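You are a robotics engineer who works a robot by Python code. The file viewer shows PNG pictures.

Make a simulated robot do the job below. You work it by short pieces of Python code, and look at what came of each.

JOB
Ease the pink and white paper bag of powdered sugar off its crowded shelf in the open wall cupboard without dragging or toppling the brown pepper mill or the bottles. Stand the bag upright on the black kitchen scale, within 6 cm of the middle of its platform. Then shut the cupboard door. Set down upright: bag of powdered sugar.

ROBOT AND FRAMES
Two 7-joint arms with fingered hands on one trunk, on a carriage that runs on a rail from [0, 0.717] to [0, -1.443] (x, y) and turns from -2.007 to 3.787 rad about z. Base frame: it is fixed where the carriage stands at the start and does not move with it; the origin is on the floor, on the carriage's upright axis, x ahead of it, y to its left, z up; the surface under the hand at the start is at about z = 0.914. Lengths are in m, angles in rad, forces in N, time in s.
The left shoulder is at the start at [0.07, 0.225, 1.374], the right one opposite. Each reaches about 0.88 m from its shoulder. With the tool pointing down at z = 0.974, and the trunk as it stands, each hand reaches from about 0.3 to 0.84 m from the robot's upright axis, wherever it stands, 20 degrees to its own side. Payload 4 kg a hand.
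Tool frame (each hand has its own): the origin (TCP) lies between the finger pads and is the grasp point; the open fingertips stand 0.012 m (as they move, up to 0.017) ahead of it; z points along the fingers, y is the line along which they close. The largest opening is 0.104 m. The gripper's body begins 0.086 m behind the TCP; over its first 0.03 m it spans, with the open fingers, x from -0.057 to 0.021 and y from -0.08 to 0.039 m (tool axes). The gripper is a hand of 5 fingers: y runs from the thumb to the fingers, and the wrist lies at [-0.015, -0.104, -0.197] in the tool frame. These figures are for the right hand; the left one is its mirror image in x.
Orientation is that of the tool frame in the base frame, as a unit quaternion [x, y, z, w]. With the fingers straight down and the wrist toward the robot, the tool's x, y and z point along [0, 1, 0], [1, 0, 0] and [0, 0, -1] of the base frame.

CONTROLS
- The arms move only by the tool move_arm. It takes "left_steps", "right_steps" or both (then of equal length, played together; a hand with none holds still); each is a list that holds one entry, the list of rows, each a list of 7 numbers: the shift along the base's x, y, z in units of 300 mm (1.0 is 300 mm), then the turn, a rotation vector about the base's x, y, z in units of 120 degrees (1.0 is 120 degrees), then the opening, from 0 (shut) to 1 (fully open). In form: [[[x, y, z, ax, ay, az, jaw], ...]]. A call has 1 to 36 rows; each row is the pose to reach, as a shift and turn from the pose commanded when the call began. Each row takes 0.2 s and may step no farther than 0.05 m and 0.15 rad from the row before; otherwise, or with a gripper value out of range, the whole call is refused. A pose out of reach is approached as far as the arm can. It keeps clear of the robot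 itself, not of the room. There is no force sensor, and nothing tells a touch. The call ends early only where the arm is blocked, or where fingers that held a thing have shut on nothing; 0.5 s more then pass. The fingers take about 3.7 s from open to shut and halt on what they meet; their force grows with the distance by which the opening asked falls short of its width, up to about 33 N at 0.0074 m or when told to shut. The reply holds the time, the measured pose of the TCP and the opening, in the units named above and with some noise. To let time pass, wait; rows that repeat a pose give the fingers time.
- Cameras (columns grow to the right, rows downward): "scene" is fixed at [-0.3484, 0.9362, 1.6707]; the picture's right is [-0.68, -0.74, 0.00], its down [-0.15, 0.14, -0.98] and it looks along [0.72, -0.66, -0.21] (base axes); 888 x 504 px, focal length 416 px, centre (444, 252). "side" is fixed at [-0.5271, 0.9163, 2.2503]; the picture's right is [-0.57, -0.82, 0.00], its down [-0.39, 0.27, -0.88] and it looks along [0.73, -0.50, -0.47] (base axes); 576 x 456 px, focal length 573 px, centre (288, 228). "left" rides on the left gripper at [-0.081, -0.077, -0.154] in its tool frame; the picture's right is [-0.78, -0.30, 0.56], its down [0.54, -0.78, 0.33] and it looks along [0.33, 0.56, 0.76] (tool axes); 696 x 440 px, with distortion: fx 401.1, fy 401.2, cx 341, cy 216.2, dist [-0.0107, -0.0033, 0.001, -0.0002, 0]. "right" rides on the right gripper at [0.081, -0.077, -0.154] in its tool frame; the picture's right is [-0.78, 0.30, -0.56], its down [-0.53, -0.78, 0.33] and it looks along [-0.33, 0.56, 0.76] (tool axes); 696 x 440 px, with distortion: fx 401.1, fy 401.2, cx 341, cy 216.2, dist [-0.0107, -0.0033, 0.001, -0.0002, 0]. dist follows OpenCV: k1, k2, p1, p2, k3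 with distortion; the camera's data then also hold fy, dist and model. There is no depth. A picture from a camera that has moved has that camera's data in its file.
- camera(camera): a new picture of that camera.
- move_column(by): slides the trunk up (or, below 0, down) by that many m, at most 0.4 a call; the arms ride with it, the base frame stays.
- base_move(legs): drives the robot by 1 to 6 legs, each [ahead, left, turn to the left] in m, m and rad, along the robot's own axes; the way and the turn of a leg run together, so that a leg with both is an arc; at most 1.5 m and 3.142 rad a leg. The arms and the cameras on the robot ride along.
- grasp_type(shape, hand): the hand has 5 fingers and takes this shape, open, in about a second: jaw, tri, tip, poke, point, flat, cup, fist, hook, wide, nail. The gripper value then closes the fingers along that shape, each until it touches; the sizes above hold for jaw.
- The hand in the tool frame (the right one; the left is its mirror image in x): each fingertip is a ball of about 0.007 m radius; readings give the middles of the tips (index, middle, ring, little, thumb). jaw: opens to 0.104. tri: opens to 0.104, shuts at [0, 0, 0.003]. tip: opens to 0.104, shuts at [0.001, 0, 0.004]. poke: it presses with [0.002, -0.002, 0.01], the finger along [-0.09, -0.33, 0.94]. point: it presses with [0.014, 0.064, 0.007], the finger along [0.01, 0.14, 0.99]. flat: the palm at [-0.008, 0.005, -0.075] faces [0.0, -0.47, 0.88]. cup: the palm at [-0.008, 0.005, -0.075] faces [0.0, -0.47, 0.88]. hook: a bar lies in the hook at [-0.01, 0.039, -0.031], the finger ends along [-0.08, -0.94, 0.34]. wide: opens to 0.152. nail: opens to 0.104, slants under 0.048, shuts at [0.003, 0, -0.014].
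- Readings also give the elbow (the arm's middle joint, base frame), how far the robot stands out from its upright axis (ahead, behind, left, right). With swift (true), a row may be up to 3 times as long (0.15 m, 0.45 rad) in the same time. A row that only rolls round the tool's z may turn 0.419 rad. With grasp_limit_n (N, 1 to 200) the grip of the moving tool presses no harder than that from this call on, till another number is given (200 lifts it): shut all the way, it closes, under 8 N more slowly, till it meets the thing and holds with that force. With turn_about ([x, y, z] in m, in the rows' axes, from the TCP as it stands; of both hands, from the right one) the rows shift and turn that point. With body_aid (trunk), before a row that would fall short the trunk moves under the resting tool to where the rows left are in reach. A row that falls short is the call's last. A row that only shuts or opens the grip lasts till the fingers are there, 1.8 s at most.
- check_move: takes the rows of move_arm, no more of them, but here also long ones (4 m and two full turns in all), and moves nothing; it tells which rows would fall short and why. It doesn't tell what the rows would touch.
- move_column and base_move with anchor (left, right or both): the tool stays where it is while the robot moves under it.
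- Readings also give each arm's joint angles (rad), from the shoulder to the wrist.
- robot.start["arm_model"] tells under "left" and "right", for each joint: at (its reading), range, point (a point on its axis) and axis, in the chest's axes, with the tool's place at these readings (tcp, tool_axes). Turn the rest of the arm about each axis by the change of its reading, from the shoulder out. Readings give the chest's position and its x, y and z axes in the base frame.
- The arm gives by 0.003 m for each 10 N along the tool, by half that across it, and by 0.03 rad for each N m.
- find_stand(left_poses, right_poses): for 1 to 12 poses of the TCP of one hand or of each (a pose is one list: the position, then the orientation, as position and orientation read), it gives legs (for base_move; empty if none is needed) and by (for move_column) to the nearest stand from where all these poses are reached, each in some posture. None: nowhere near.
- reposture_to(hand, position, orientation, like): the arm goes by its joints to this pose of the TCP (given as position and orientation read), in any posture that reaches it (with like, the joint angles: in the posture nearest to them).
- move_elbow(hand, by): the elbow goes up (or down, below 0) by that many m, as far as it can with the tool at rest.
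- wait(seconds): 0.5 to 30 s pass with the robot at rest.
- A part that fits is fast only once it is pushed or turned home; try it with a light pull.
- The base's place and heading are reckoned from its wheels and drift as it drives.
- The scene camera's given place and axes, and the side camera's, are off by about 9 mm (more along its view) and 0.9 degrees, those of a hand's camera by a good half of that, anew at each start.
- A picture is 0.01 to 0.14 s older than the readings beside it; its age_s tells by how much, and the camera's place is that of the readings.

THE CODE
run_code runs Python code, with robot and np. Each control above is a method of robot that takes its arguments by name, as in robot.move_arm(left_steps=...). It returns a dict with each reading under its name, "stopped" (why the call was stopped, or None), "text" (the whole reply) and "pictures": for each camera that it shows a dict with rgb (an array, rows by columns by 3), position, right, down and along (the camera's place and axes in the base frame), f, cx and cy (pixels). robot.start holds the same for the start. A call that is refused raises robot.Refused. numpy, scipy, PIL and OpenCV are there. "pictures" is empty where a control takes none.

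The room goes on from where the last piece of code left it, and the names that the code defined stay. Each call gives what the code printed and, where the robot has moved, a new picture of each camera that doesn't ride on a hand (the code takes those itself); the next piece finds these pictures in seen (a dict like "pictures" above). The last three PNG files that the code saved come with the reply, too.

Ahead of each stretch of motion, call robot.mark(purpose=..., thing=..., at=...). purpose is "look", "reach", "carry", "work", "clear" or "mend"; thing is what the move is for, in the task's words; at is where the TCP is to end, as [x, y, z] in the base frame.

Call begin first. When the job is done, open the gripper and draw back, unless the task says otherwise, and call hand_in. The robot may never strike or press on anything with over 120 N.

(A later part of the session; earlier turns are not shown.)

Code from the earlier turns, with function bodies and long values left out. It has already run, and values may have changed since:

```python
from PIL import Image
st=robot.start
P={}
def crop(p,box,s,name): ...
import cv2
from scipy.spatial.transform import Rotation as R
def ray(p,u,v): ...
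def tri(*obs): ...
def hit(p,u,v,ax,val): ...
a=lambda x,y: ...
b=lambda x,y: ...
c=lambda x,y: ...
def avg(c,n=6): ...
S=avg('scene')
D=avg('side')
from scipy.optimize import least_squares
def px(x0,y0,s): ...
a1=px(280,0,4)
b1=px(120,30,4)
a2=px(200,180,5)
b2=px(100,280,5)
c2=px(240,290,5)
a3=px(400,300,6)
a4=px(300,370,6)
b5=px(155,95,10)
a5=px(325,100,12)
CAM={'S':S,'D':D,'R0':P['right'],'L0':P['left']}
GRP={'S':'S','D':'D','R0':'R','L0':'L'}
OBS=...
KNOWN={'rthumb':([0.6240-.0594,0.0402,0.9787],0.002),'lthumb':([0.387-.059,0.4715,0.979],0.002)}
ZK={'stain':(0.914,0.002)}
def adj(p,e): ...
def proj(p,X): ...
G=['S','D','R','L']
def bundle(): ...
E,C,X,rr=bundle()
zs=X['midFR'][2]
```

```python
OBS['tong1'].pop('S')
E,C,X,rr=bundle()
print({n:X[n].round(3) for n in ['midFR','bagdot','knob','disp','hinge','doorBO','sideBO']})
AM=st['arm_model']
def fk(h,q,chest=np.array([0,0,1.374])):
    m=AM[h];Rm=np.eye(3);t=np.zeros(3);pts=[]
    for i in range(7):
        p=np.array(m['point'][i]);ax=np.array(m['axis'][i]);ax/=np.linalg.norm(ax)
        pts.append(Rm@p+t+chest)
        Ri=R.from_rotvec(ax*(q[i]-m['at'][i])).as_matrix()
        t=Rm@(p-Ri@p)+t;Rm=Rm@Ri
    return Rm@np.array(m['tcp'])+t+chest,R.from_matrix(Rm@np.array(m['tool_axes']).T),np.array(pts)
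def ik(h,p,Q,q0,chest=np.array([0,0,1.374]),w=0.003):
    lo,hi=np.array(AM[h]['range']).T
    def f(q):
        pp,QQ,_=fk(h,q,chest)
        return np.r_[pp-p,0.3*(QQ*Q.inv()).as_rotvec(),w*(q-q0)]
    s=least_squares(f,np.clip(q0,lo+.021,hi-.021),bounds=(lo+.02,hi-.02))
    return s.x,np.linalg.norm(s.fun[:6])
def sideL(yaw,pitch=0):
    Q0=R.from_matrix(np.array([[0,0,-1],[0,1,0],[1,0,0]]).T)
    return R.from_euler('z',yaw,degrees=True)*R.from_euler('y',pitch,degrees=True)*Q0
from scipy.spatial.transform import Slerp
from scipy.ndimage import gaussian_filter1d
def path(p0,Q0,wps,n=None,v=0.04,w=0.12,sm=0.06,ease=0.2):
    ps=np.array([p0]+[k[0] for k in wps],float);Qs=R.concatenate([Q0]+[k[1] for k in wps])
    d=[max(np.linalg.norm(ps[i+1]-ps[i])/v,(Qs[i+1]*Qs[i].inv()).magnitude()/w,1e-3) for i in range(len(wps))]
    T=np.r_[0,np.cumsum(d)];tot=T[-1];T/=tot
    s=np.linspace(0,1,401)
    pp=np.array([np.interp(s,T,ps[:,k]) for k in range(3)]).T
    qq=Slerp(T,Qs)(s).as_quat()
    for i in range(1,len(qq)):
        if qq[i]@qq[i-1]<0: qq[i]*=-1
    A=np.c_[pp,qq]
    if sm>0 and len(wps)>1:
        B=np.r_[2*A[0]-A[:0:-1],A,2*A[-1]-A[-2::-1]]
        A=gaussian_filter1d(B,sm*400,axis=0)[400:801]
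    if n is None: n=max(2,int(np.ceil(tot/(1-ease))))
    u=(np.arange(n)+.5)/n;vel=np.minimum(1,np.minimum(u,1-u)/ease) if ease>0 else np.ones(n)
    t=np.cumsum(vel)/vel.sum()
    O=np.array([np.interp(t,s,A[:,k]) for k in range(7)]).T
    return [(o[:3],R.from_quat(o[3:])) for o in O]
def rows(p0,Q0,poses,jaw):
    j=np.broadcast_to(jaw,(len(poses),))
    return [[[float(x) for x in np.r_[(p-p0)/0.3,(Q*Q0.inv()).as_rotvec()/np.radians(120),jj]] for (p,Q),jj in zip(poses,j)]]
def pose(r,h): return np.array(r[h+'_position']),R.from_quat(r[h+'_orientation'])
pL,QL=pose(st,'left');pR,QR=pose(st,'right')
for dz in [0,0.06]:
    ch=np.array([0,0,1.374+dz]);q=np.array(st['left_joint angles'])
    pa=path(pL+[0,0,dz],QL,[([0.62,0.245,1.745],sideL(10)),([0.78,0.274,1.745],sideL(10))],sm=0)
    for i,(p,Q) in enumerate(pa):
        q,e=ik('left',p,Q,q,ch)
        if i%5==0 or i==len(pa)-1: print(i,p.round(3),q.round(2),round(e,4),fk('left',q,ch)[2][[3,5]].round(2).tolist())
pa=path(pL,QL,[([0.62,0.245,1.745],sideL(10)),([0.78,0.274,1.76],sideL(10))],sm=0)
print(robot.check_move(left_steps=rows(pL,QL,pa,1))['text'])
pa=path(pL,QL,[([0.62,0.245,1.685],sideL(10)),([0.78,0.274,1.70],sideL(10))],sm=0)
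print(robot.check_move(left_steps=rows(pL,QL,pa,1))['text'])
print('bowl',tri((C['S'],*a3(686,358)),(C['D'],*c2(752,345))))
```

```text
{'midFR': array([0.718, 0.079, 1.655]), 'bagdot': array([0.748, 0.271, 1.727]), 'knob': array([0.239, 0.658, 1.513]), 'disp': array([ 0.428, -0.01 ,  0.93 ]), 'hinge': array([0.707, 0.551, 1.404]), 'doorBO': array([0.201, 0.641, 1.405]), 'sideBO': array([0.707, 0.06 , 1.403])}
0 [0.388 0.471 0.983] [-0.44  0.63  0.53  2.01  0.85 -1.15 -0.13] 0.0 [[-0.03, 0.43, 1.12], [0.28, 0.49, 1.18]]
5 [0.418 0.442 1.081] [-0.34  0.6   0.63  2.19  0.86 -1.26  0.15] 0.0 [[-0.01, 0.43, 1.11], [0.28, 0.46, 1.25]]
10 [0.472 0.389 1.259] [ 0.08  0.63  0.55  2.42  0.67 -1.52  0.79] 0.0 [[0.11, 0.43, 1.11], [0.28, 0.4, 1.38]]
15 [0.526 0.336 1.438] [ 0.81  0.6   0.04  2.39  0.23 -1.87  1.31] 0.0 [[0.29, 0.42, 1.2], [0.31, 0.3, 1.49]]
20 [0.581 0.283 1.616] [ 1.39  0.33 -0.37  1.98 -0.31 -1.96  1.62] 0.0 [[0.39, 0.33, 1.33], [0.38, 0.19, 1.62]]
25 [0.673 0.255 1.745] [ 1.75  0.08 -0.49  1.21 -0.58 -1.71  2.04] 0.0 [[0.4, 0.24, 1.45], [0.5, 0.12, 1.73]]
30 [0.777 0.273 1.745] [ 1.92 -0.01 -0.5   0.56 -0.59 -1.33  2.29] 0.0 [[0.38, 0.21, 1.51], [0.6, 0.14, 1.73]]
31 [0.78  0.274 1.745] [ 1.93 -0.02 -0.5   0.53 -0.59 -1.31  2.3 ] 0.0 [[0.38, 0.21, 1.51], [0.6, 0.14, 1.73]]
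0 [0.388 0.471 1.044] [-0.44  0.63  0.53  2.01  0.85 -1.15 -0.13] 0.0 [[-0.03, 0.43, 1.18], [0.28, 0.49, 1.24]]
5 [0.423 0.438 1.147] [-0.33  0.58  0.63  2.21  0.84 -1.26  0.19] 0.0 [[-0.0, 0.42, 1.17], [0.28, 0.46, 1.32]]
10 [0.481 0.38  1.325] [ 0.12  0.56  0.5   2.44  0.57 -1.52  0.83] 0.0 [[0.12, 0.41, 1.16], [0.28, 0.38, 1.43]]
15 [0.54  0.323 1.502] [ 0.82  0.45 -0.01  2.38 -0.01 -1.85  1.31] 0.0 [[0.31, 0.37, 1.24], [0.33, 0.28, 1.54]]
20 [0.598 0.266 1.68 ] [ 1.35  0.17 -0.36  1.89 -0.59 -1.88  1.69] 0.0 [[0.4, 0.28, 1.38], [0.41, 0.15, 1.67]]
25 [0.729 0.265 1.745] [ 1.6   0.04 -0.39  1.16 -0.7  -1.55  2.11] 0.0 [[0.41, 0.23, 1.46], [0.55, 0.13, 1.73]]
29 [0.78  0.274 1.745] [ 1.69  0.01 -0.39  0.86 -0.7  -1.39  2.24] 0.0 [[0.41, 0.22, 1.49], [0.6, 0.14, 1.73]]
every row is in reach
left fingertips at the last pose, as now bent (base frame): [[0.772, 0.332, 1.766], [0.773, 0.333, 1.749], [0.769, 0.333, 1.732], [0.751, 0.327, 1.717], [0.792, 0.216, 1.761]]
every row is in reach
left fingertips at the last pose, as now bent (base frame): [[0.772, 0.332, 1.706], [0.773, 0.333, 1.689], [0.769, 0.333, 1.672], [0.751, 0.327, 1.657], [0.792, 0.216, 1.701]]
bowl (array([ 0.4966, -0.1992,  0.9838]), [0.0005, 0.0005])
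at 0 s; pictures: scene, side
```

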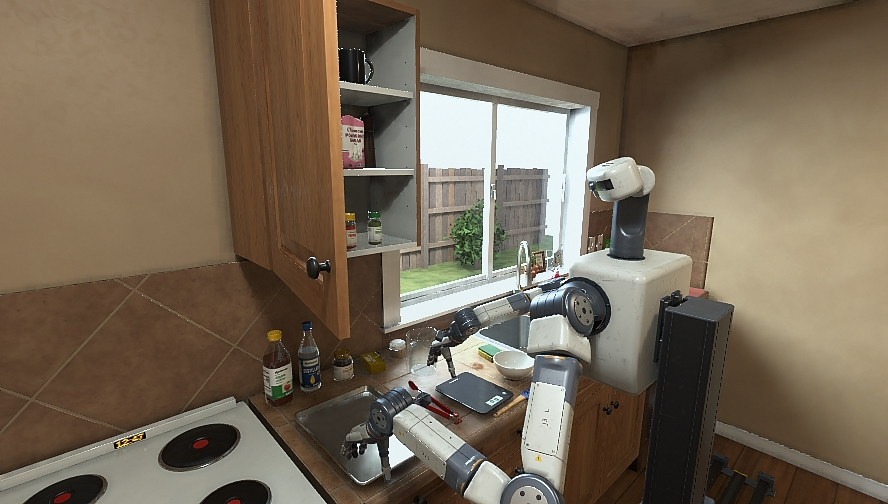

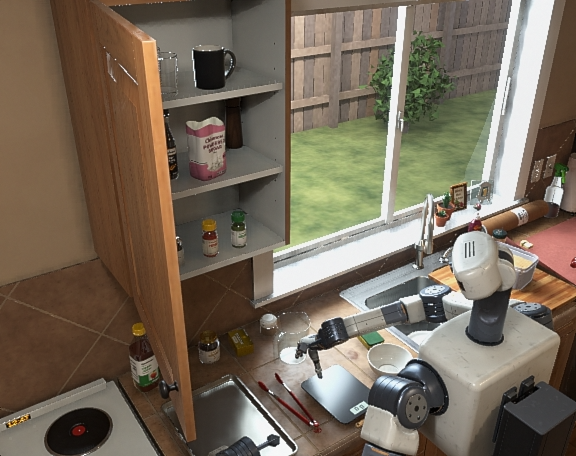

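```python
ch=np.array([0,0,1.434]);up=np.array([0,0,.06])
def sim(h,pa,q,ch,every=4):
    for i,(p,Q) in enumerate(pa):
        q,e=ik(h,p,Q,q,ch)
        if i%every==0 or i==len(pa)-1: print(i,p.round(3),q.round(2),round(e,4),fk(h,q,ch)[2][[3,5]].round(2).tolist())
    return q
PRE=np.array([0.63,0.247,1.745])
pa=path(pL+up,QL,[([0.56,0.27,1.50],sideL(-22,25)),(PRE,sideL(10,5))],sm=0.1)
q=sim('left',pa,np.array(st['left_joint angles']),ch)
print();q=sim('left',path(PRE,sideL(10,5),[([0.78,0.274,1.755],sideL(10,5))]),q,ch)
print();q=sim('left',path(np.array([0.78,0.274,1.755]),sideL(10,5),[([.62,.245,1.755],sideL(10,5)),([.55,.1,1.45],sideL(-40,5)),([.515,-.007,1.10],sideL(-70,5)),([.515,-.007,1.015],sideL(-70,5))]),q,ch)
print();sim('right',path(pR+up,QR,[([.55,-.1,1.08],QR),([.42,-.38,1.08],QR)],sm=.15),np.array(st['right_joint angles']),ch)
```

```text
0 [0.389 0.47  1.044] [-0.44  0.63  0.53  2.01  0.85 -1.15 -0.13] 0.0 [[-0.03, 0.43, 1.18], [0.28, 0.49, 1.24]]
4 [0.419 0.435 1.126] [-0.32  0.6   0.59  2.16  0.85 -1.29  0.19] 0.0 [[-0.0, 0.43, 1.17], [0.29, 0.46, 1.3]]
8 [0.471 0.375 1.262] [ 0.03  0.57  0.51  2.36  0.7  -1.54  0.78] 0.0 [[0.1, 0.42, 1.15], [0.3, 0.4, 1.4]]
12 [0.522 0.316 1.398] [ 0.56  0.5   0.17  2.41  0.36 -1.85  1.32] 0.0 [[0.24, 0.39, 1.19], [0.32, 0.32, 1.5]]
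16 [0.57  0.271 1.539] [ 1.03  0.07 -0.05  2.21 -0.35 -1.98  1.34] 0.0 [[0.37, 0.25, 1.28], [0.36, 0.22, 1.6]]
20 [0.613 0.253 1.685] [ 1.39 -0.   -0.25  1.77 -0.71 -1.87  1.63] 0.0 [[0.41, 0.22, 1.39], [0.42, 0.14, 1.7]]
24 [0.63  0.247 1.745] [ 1.54 -0.04 -0.3   1.51 -0.82 -1.81  1.78] 0.0 [[0.41, 0.21, 1.44], [0.45, 0.11, 1.75]]

0 [0.649 0.25  1.746] [ 1.56 -0.04 -0.29  1.44 -0.81 -1.76  1.82] 0.0 [[0.41, 0.21, 1.45], [0.47, 0.11, 1.75]]
4 [0.78  0.274 1.755] [ 1.77 -0.05 -0.26  0.74 -0.78 -1.38  2.14] 0.0 [[0.4, 0.2, 1.52], [0.6, 0.14, 1.76]]

0 [0.777 0.273 1.755] [ 1.76 -0.05 -0.26  0.76 -0.77 -1.39  2.13] 0.0 [[0.4, 0.2, 1.52], [0.6, 0.14, 1.76]]
4 [0.705 0.26  1.753] [ 1.62 -0.04 -0.27  1.2  -0.78 -1.61  1.94] 0.0 [[0.41, 0.21, 1.47], [0.53, 0.12, 1.76]]
8 [0.609 0.216 1.694] [ 1.38 -0.05 -0.29  1.79 -0.72 -1.84  1.72] 0.0 [[0.41, 0.2, 1.39], [0.41, 0.11, 1.7]]
12 [0.575 0.152 1.56 ] [ 0.94 -0.06 -0.31  2.24 -0.48 -1.76  1.7 ] 0.0 [[0.35, 0.2, 1.25], [0.35, 0.13, 1.56]]
16 [0.548 0.092 1.42 ] [ 0.43  0.05 -0.35  2.41 -0.21 -1.35  1.77] 0.0 [[0.23, 0.24, 1.13], [0.33, 0.15, 1.42]]
20 [0.532 0.046 1.273] [ 0.05  0.22 -0.41  2.27 -0.11 -0.74  1.83] 0.0 [[0.1, 0.29, 1.1], [0.33, 0.15, 1.28]]
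24 [0.519 0.004 1.125] [-0.04  0.3  -0.52  1.89 -0.07 -0.21  1.83] 0.0 [[0.08, 0.32, 1.11], [0.34, 0.15, 1.13]]
28 [ 0.515 -0.006  1.027] [-0.02  0.26 -0.56  1.56 -0.09  0.1   1.81] 0.0 [[0.08, 0.3, 1.1], [0.35, 0.14, 1.03]]
30 [ 0.515 -0.007  1.015] [-0.02  0.25 -0.56  1.51 -0.09  0.14  1.8 ] 0.0 [[0.08, 0.3, 1.1], [0.35, 0.14, 1.02]]

0 [0.622 0.035 1.042] [ 1.19  0.17 -1.61  1.32 -2.56  1.19 -1.76] 0.0 [[0.38, -0.26, 1.31], [0.52, 0.02, 1.24]]
4 [ 0.563 -0.078  1.07 ] [ 1.2   0.56 -1.62  1.8  -2.58  1.26 -1.71] 0.0 [[0.35, -0.39, 1.33], [0.46, -0.09, 1.27]]
8 [ 0.495 -0.219  1.08 ] [ 1.18  1.04 -1.65  2.12 -2.62  1.12 -1.77] 0.0 [[0.25, -0.51, 1.36], [0.39, -0.23, 1.28]]
12 [ 0.431 -0.356  1.08 ] [ 1.14  1.5  -1.7   2.2  -2.6   0.78 -1.97] 0.0 [[0.11, -0.56, 1.41], [0.33, -0.37, 1.28]]
14 [ 0.42 -0.38  1.08] [ 1.14  1.57 -1.71  2.19 -2.57  0.7  -2.02] 0.0 [[0.09, -0.56, 1.42], [0.32, -0.39, 1.28]]
at 0 s; pictures: none, as the robot has not moved
```

```python
def show(r,hs=('left',)):
    print('stopped',r['stopped'],'t',r['clock'],'chest',r['chest position'])
    for h in hs: print(h,r[h+'_position'],r[h+'_orientation'],r[h+'_width'],r[h+'_joint angles'],r[h+'_elbow'])
robot.mark(purpose='reach',thing='bag of powdered sugar',at=PRE.tolist())
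r=robot.move_column(by=0.06);show(r,('left','right'))
pL,QL=pose(r,'left');pR,QR=pose(r,'right')
paL=path(pL,QL,[([0.61,0.28,1.50],sideL(-22,20)),(PRE,sideL(10,5))],sm=0.1)
paR=path(pR,QR,[([.55,-.1,1.08],QR),([.43,-.36,1.08],QR)],sm=.15,n=len(paL))
ck=robot.check_move(left_steps=rows(pL,QL,paL,1),right_steps=rows(pR,QR,paR,1));print(ck['text'])
if 'every row is in reach' in ck['text']:
    r=robot.move_arm(left_steps=rows(pL,QL,paL,1),right_steps=rows(pR,QR,paR,1));show(r,('left','right'))
    L1=avg('left',4);Image.fromarray(L1['rgb']).resize((1392,880),Image.BICUBIC).save('a.png')
```

```text
stopped None t 1.4 chest [0.0001, -0.0007, 1.4335]
left [0.3876, 0.4724, 1.0407] [0.708, 0.706, 0.0, 0.001] 0.1037 [-0.442, 0.634, 0.527, 2.002, 0.848, -1.145, -0.134] [-0.0295, 0.4335, 1.1834]
right [0.6232, 0.0404, 1.0401] [0.707, 0.707, 0.0, 0.0] 0.1038 [1.183, 0.155, -1.607, 1.3, -2.562, 1.187, -1.768] [0.385, -0.257, 1.3043]
every row is in reach
left fingertips at the last pose, as now bent (base frame): [[0.623, 0.305, 1.751], [0.622, 0.305, 1.734], [0.616, 0.305, 1.718], [0.597, 0.299, 1.704], [0.641, 0.189, 1.746]]
right fingertips at the last pose, as now bent (base frame): [[0.488, -0.355, 1.078], [0.489, -0.372, 1.077], [0.489, -0.389, 1.081], [0.487, -0.404, 1.1], [0.371, -0.361, 1.079]]
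stopped None t 6.6 chest [-0.0004, 0.001, 1.4348]
left [0.6301, 0.2469, 1.7454] [-0.065, 0.735, 0.059, 0.673] 0.1037 [1.588, 0.075, -0.442, 1.511, -0.658, -1.899, 1.887] [0.4072, 0.2443, 1.4591]
right [0.4296, -0.3613, 1.0805] [0.707, 0.707, 0.0, 0.0] 0.1038 [1.124, 1.51, -1.682, 2.199, -2.595, 0.764, -1.977] [0.1056, -0.5623, 1.4175]
at 7 s; pictures: scene, side, a.png
```

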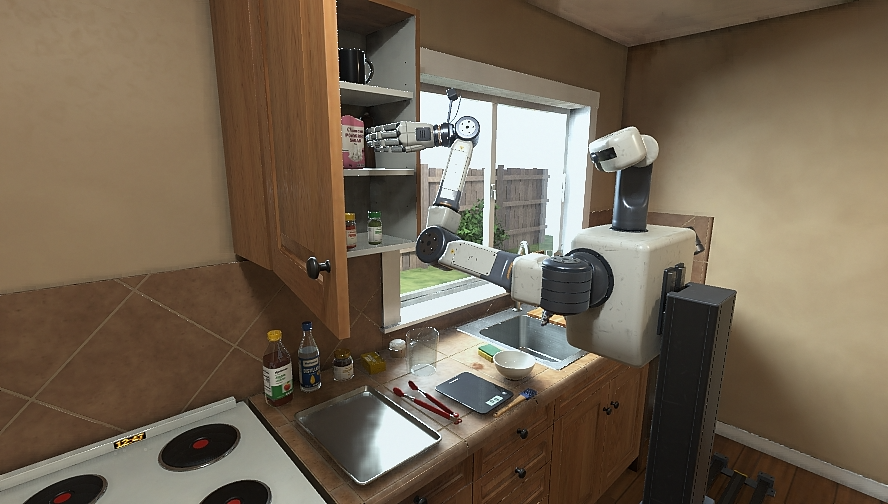

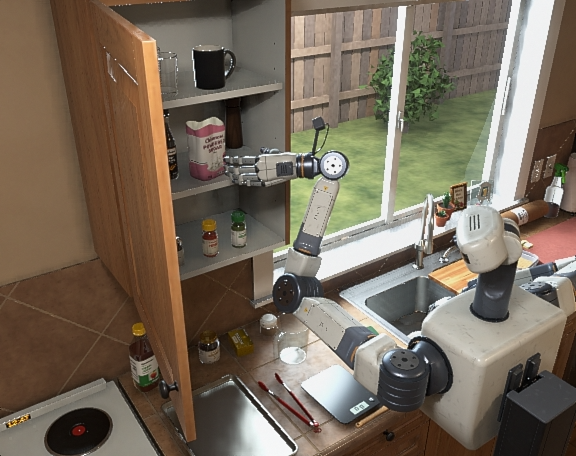

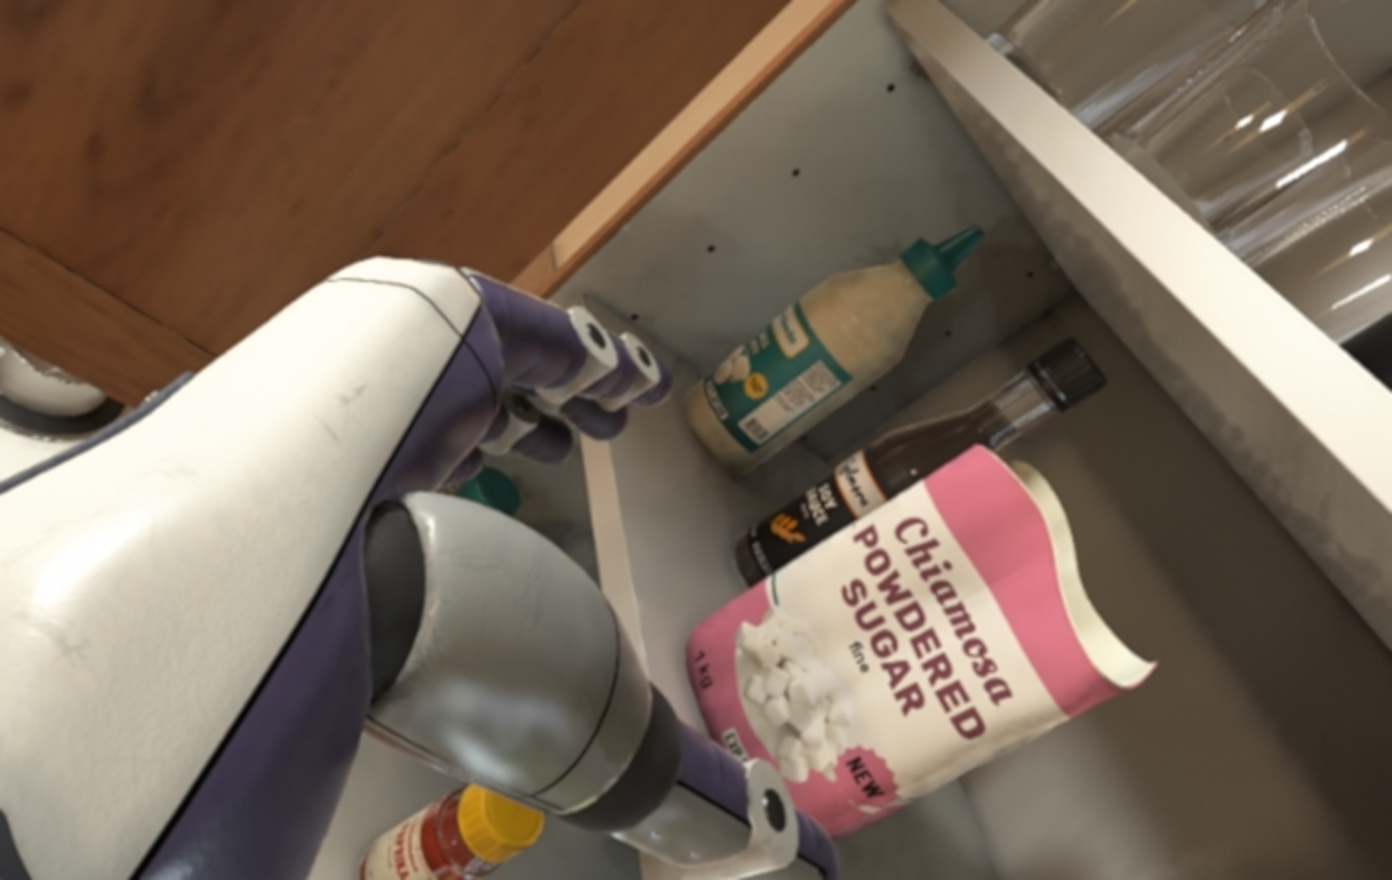

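```python
h2=px(0,0,2)
S1=avg('scene',4);D1=avg('side',4)
CAM['L1']=L1;GRP['L1']='L'
OBS['bagdot']['L1']=h2(858,657);OBS['bag1kg']['L1']=h2(702,670);OBS['bagC']['L1']=h2(911,533)
OBS['bagred']['L1']=h2(862,772)
OBS['wheat']={'D':b5(178,722),'L1':h2(788,528)}
OBS['ycap2']={'L1':h2(502,822),'D':b1(357,768),'S':a1(277,853)}
p,Q=pose(r,'left');tips=p+Q.apply(r['left_fingertips'])
KNOWN['lidx1']=(tips[0],0.001);OBS['lidx1']={'L1':h2(648,383)}
E,C,X,rr=bundle()
for g in E: print(g,E[g].round(4))
for n in ['midFR','bagdot','bag1kg','bagC','bagred','wheat','ycap2','lidx1','disp','scaleBL','knob','hinge','doorBO']: print(n,X[n].round(4),{c:rr[n,c].tolist() for c in OBS[n]})
def draw(p,cam,box,s,pts,name):
    im=Image.fromarray(p['rgb']).crop(box);im=np.array(im.resize((im.width*s,im.height*s),Image.BICUBIC))
    for Xp in pts:
        u,v=proj(cam,Xp);cv2.circle(im,(int((u+.5-box[0])*s),int((v+.5-box[1])*s)),3,(0,255,0),-1)
    Image.fromarray(im).save(name)
draw(S1,C['S'],(330,80,490,190),7,list(tips)+[L1['position']],'a.png')
draw(D1,C['D'],(160,100,360,210),6,list(tips)+[L1['position']],'b.png')
def rect(p,cam,f,xs,ys,name):
    xx,yy=np.meshgrid(xs,ys);W=f(xx,yy).reshape(-1,3)
    uv=proj(cam,W).astype(np.float32)
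    im=cv2.remap(p['rgb'],uv[0].reshape(xx.shape),uv[1].reshape(xx.shape),cv2.INTER_CUBIC)
    Image.fromarray(im).save(name);return im
rect(L1,C['L1'],lambda y,z:np.stack([0*y+.75,y,z],-1),np.linspace(.45,.18,900),np.linspace(1.9,1.6,1000),'c.png')
print(C['L1']['position'])
```

```text
S [ 0.0056  0.0027  0.0071  0.0013  0.0034 -0.0061]
D [ 0.0005 -0.0005  0.0038  0.0006 -0.     -0.0038]
R [ 0.0002  0.0044 -0.0024 -0.0009  0.0013 -0.0022]
L [-0.0012  0.0019  0.0158  0.0009  0.0003  0.0009]
midFR [0.7171 0.0799 1.6543] {'S': [-0.1, -0.3], 'D': [-0.0, 0.2]}
bagdot [0.744  0.2729 1.7257] {'S': [-0.0, -0.1], 'D': [0.0, 0.2], 'L1': [0.4, 0.0]}
bag1kg [0.7377 0.2957 1.6649] {'S': [0.1, -0.2], 'D': [-0.3, -0.1], 'L1': [-0.8, 0.7]}
bagC [0.737  0.2984 1.7633] {'S': [0.0, 0.2], 'D': [0.0, 0.3], 'L1': [1.4, -0.7]}
bagred [0.7533 0.2424 1.7076] {'S': [0.0, -0.2], 'D': [-0.2, -0.3], 'L1': [-1.2, 0.7]}
wheat [0.7949 0.3719 1.6907] {'D': [-0.0, -0.2], 'L1': [-0.6, 0.2]}
ycap2 [0.7576 0.2947 1.5231] {'L1': [1.8, -1.8], 'D': [0.6, 0.0], 'S': [0.0, 0.4]}
lidx1 [0.6236 0.3048 1.751 ] {'L1': [0.5, 1.5]}
disp [ 0.4273 -0.0103  0.9295] {'S': [-0.1, -0.1], 'D': [0.1, 0.1]}
scaleBL [0.6102 0.0808 0.9302] {'S': [-0.6, -0.0], 'D': [-0.0, -0.0], 'R0': [0.2, 0.8]}
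knob [0.2389 0.6578 1.5123] {'S': [-0.1, -0.0], 'D': [0.1, 0.0]}
hinge [0.7052 0.5513 1.4028] {'S': [0.1, -0.2], 'D': [-0.1, 0.1]}
doorBO [0.2002 0.6404 1.4035] {'S': [0.0, 0.2], 'D': [-0.0, -0.1]}
[0.50704191 0.1556184  1.83257088]
at 7 s; pictures: a.png, b.png, c.png
```

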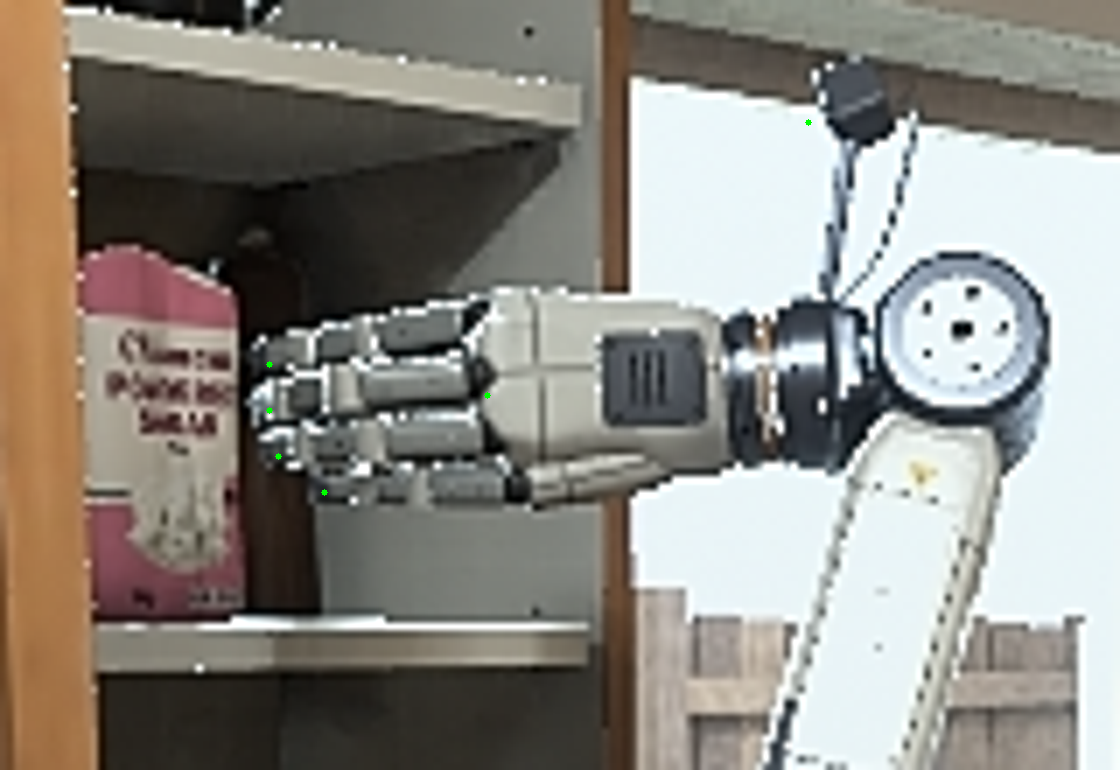

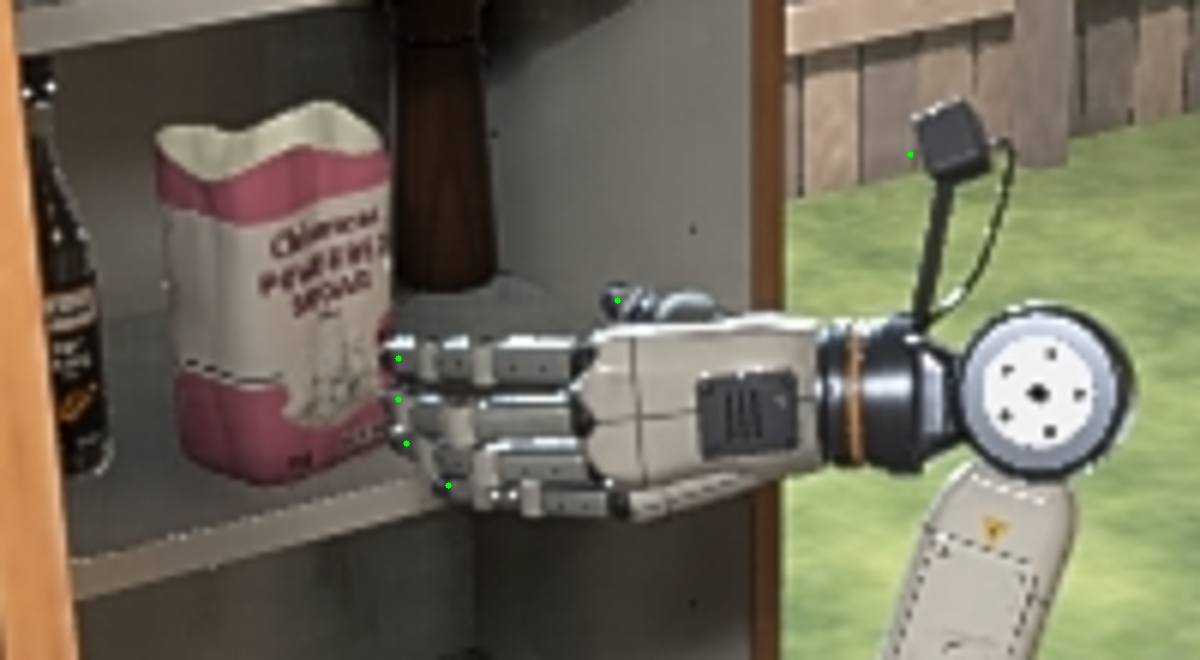

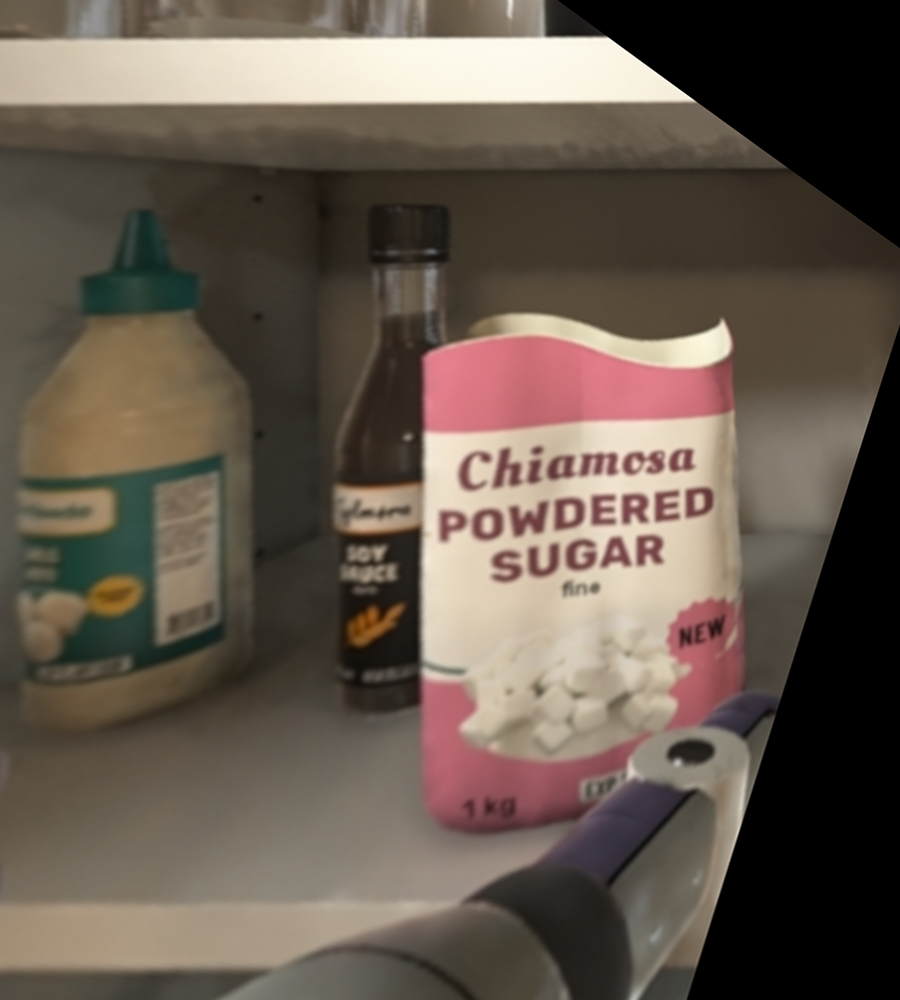

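```python
a6=px(330,80,7);b6=px(160,100,6)
OBS['lidx1'].update({'S':a6(267,357),'D':b6(396,356)})
KNOWN['lmid1']=(tips[1],.001);OBS['lmid1']={'S':a6(265,404),'D':b6(395,399)}
KNOWN['lring1']=(tips[2],.001);OBS['lring1']={'S':a6(277,449)}
KNOWN['lth1']=(tips[4],.001);OBS['lth1']={'D':b6(616,299)}
KNOWN['llit1']=(tips[3],.001);OBS['llit1']={'D':b6(447,484),'S':a6(327,486)}
C_old=C
def rpx(x,y): return tuple(proj(C_old['L1'],[.75,.45-.27*x/899,1.9-.3*y/999]))
E,C,X,rr=bundle()
for g in E: print(g,E[g].round(4))
for n in ['midFR','bagdot','bag1kg','bagC','bagred','wheat','lidx1','lmid1','lth1','disp','scaleBL','knob','hinge','doorBO']: print(n,X[n].round(4),{c:rr[n,c].tolist() for c in OBS[n]})
zs=X['midFR'][2]
print('shelf edge',hit(C['L1'],*rpx(200,905),0,X['midFR'][0]),hit(C['L1'],*rpx(200,970),0,X['midFR'][0]),hit(C['L1'],*rpx(200,103),0,X['midFR'][0]),hit(C['L1'],*rpx(200,38),0,X['midFR'][0]))
zb=hit(C['L1'],*rpx(580,426),0,X['bagdot'][0]+.002)[2];print('band z',zb)
im=np.full((1000,1000,3),255,np.uint8)
T=lambda P_:(int((0.42-P_[1])*4000),int((0.92-P_[0])*4000))
for v in np.arange(.68,.92,.02): cv2.line(im,T([v,.42]),T([v,.17]),(220,220,220));cv2.putText(im,'%.2f'%v,T([v,.42]),0,.5,(0,0,0))
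for v in np.arange(.18,.42,.02): cv2.line(im,T([.67,v]),T([.92,v]),(220,220,220));cv2.putText(im,'%.2f'%v,T([.675,v]),0,.5,(0,0,0))
for cam,uv,col in [(C['L1'],rpx(421,600),(255,0,0)),(C['L1'],rpx(741,560),(255,0,0)),(C['D'],b5(328,520),(0,0,255)),(C['D'],b5(706,540),(0,0,255)),(C['S'],a5(470,530),(0,160,0)),(C['L1'],rpx(336,560),(0,0,0)),(C['D'],b5(220,620),(0,0,0)),(C['L1'],rpx(409,230),(150,150,0)),(C['D'],b5(112,180),(150,150,0))]:
    cv2.line(im,T(hit(cam,*uv,0,.67)),T(hit(cam,*uv,0,.92)),col)
for xy in [(316,385),(340,398),(380,402),(410,414),(440,424),(480,424),(520,415),(560,395),(600,381),(650,367),(695,356)]:
    cv2.circle(im,T(hit(C['D'],*b5(*xy),2,zb)),4,(0,0,255),-1)
for xy in [(355,805),(390,828),(430,840),(470,855),(500,858),(550,850),(620,825),(680,797),(710,775)]:
    cv2.circle(im,T(hit(C['D'],*b5(*xy),2,zs)),5,(0,0,255),1)
for xy in [(424,432),(470,432),(520,430),(580,426),(640,421),(700,417),(733,411)]:
    cv2.circle(im,T(hit(C['L1'],*rpx(*xy),2,zb)),4,(255,0,0),-1)
for xy in [(428,815),(445,829),(480,833),(530,828),(575,823)]:
    cv2.circle(im,T(hit(C['L1'],*rpx(*xy),2,zs)),5,(255,0,0),1)
for n in ['bagdot','bag1kg','bagC','bagred','wheat']: cv2.circle(im,T(X[n]),5,(0,160,0),-1)
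Image.fromarray(im).save('a.png');TOP=im
```

```text
S [ 0.0053  0.0047  0.0097  0.0018  0.0037 -0.0057]
D [ 0.0011 -0.0004  0.0061  0.0003 -0.0002 -0.0034]
R [ 0.      0.0046 -0.0022 -0.001   0.0012 -0.0022]
L [-0.0014  0.0025  0.0141 -0.0002 -0.0003  0.0026]
midFR [0.7185 0.0783 1.6525] {'S': [-0.1, -0.3], 'D': [-0.0, 0.2]}
bagdot [0.7446 0.2718 1.7244] {'S': [-0.0, -0.3], 'D': [-0.0, 0.2], 'L1': [0.1, 0.4]}
bag1kg [0.7381 0.2947 1.6635] {'S': [0.1, -0.3], 'D': [-0.3, -0.0], 'L1': [-0.8, 0.9]}
bagC [0.7374 0.2974 1.762 ] {'S': [0.0, -0.1], 'D': [-0.0, 0.3], 'L1': [0.7, -0.1]}
bagred [0.7542 0.2412 1.7061] {'S': [0.0, -0.3], 'D': [-0.3, -0.2], 'L1': [-1.4, 0.9]}
wheat [0.795  0.3709 1.6897] {'D': [-0.0, -0.2], 'L1': [-0.7, 0.3]}
lidx1 [0.6237 0.3047 1.751 ] {'L1': [1.3, 0.4], 'S': [0.1, 0.2], 'D': [0.0, 0.1]}
lmid1 [0.6232 0.306  1.7341] {'S': [0.3, 0.1], 'D': [0.1, -0.2]}
lth1 [0.6424 0.1893 1.746 ] {'D': [0.0, -0.0]}
disp [ 0.4279 -0.0106  0.9286] {'S': [-0.1, -0.0], 'D': [0.1, 0.1]}
scaleBL [0.6101 0.0807 0.9299] {'S': [-0.6, -0.0], 'D': [-0.0, 0.0], 'R0': [0.2, 0.8]}
knob [0.241  0.6561 1.5102] {'S': [-0.1, -0.0], 'D': [0.1, 0.0]}
hinge [0.7071 0.5497 1.4009] {'S': [0.0, -0.2], 'D': [-0.0, 0.1]}
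doorBO [0.202  0.639  1.4015] {'S': [0.0, 0.1], 'D': [-0.0, -0.1]}
shelf edge [0.7185 0.3588 1.6536] [0.7185 0.3589 1.6365] [0.7185 0.3585 1.8642] [0.7185 0.3584 1.8813]
band z 1.7724
at 7 s; pictures: a.png
```

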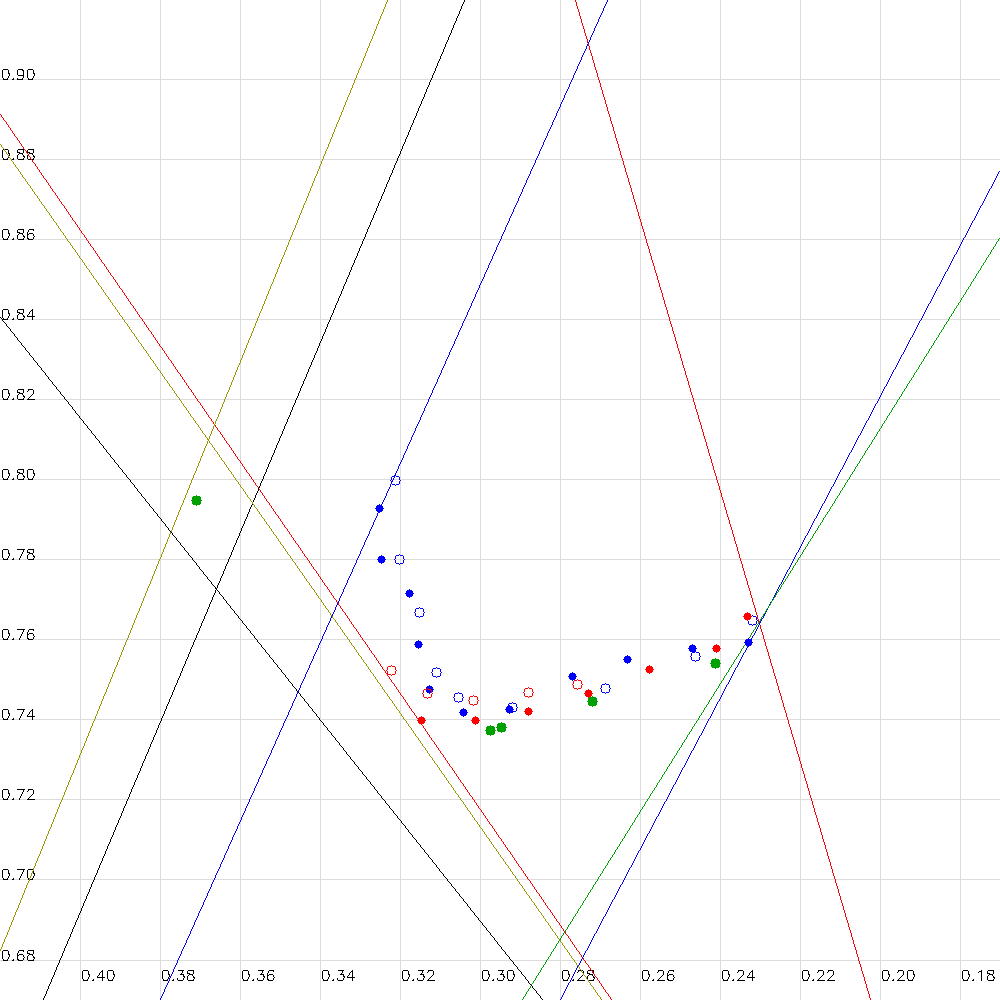

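```python
p,Q=pose(r,'left')
def tool(Xp): return Q.inv().apply(np.array(Xp)-p).round(4)
for n,l,d,s in [('DIP',(645,353),(428,342),(320,330)),('PIP',(597,337),(483,340),(365,320))]:
    Xp,e=tri((C['L1'],*h2(*l)),(C['D'],*b6(*d)),(C['S'],*a6(*s)));print(n,tool(Xp),e)
def hit_tool(cam,uv,xv):
    o,d=ray(cam,*uv);o=Q.inv().apply(o-p);d=Q.inv().apply(d);return (o+d*(xv-o[0])/d[0]).round(4)
print('MCP',hit_tool(C['L1'],h2(480,300),-0.018))
print('prox inner',[hit_tool(C['L1'],h2(*xy),-0.008).tolist() for xy in [(510,368),(560,378),(600,392),(645,398)]])
print('thumb IP',hit_tool(C['L1'],h2(771,810),-0.012))
print('thumb inner',[hit_tool(C['L1'],h2(*xy),-0.004).tolist() for xy in [(560,550),(615,620),(655,690),(720,745),(800,810),(835,860)]])
print('palm',[hit_tool(C['L1'],h2(*xy),-0.012).tolist() for xy in [(500,380),(480,440),(440,485)]])
```

```text
DIP [-0.0146  0.0516 -0.0148] [0.001, 0.0029, 0.0031]
PIP [-0.0159  0.0438 -0.0352] [0.0001, 0.0002, 0.0002]
MCP [-0.018   0.0283 -0.0728]
prox inner [[-0.008, 0.0301, -0.056], [-0.008, 0.0356, -0.0407], [-0.008, 0.0386, -0.027], [-0.008, 0.0466, -0.0071]]
thumb IP [-0.012  -0.0498 -0.0231]
thumb inner [[-0.004, -0.0045, -0.0491], [-0.004, -0.0156, -0.0389], [-0.004, -0.0274, -0.033], [-0.004, -0.0361, -0.0178], [-0.004, -0.0476, 0.0036], [-0.004, -0.0568, 0.0105]]
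palm [[-0.012, 0.0196, -0.0647], [-0.012, 0.0037, -0.0724], [-0.012, -0.0076, -0.0817]]
at 7 s; pictures: none, as the robot has not moved
```

```python
GR=np.array([0.773,0.278,1.738]);QG=sideL(3,5)
robot.mark(purpose='reach',thing='bag of powdered sugar',at=GR.tolist())
r=robot.grasp_type(shape='wide',hand='left');show(r);print(r['left_fingertips'])
cur=(PRE,sideL(10,5))
pa=path(*cur,[(GR,QG)],n=10,ease=.3)
jw=np.maximum(0.81,1-0.04*np.arange(1,11))
r=robot.move_arm(left_steps=rows(*cur,pa,jw));show(r);print(r['left_fingertips']);cur=(GR,QG)
L2=avg('left',3);Image.fromarray(L2['rgb']).resize((1392,880),Image.BICUBIC).save('a.png')
p,Q=pose(r,'left');tips=p+Q.apply(r['left_fingertips']);print(tips.round(4))
D2=avg('side',3);S2=avg('scene',3)
draw(D2,C['D'],(155,95,295,200),8,tips,'b.png')
draw(S2,C['S'],(325,85,445,185),8,tips,'c.png')
```

```text
stopped None t 7.5 chest [-0.0003, 0.0012, 1.4348]
left [0.6302, 0.2474, 1.7454] [-0.065, 0.734, 0.059, 0.673] 0.1478 [1.588, 0.075, -0.442, 1.513, -0.658, -1.897, 1.887] [0.4098, 0.244, 1.4587]
[[-0.0057, 0.0824, -0.0128], [0.0102, 0.0801, -0.0109], [0.0285, 0.0815, -0.014], [0.0449, 0.0752, -0.0343], [0.0003, -0.0825, -0.0145]]
stopped None t 10.1 chest [0.0007, 0.0008, 1.433]
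left [0.7703, 0.2796, 1.7407] [-0.02, 0.737, 0.013, 0.675] 0.1234 [1.665, 0.068, -0.353, 1.0, -0.531, -1.426, 2.059] [0.4061, 0.2419, 1.4814]
[[-0.0061, 0.0681, -0.0028], [0.0108, 0.0674, -0.0012], [0.0264, 0.069, -0.0046], [0.0442, 0.0659, -0.0258], [-0.0004, -0.0693, -0.0025]]
[[0.7648 0.3476 1.7465]
 [0.765  0.3467 1.7295]
 [0.7602 0.348  1.7143]
 [0.7377 0.3437 1.6984]
 [0.7711 0.2103 1.7419]]
at 10 s; pictures: scene, side, a.png, b.png, c.png
```

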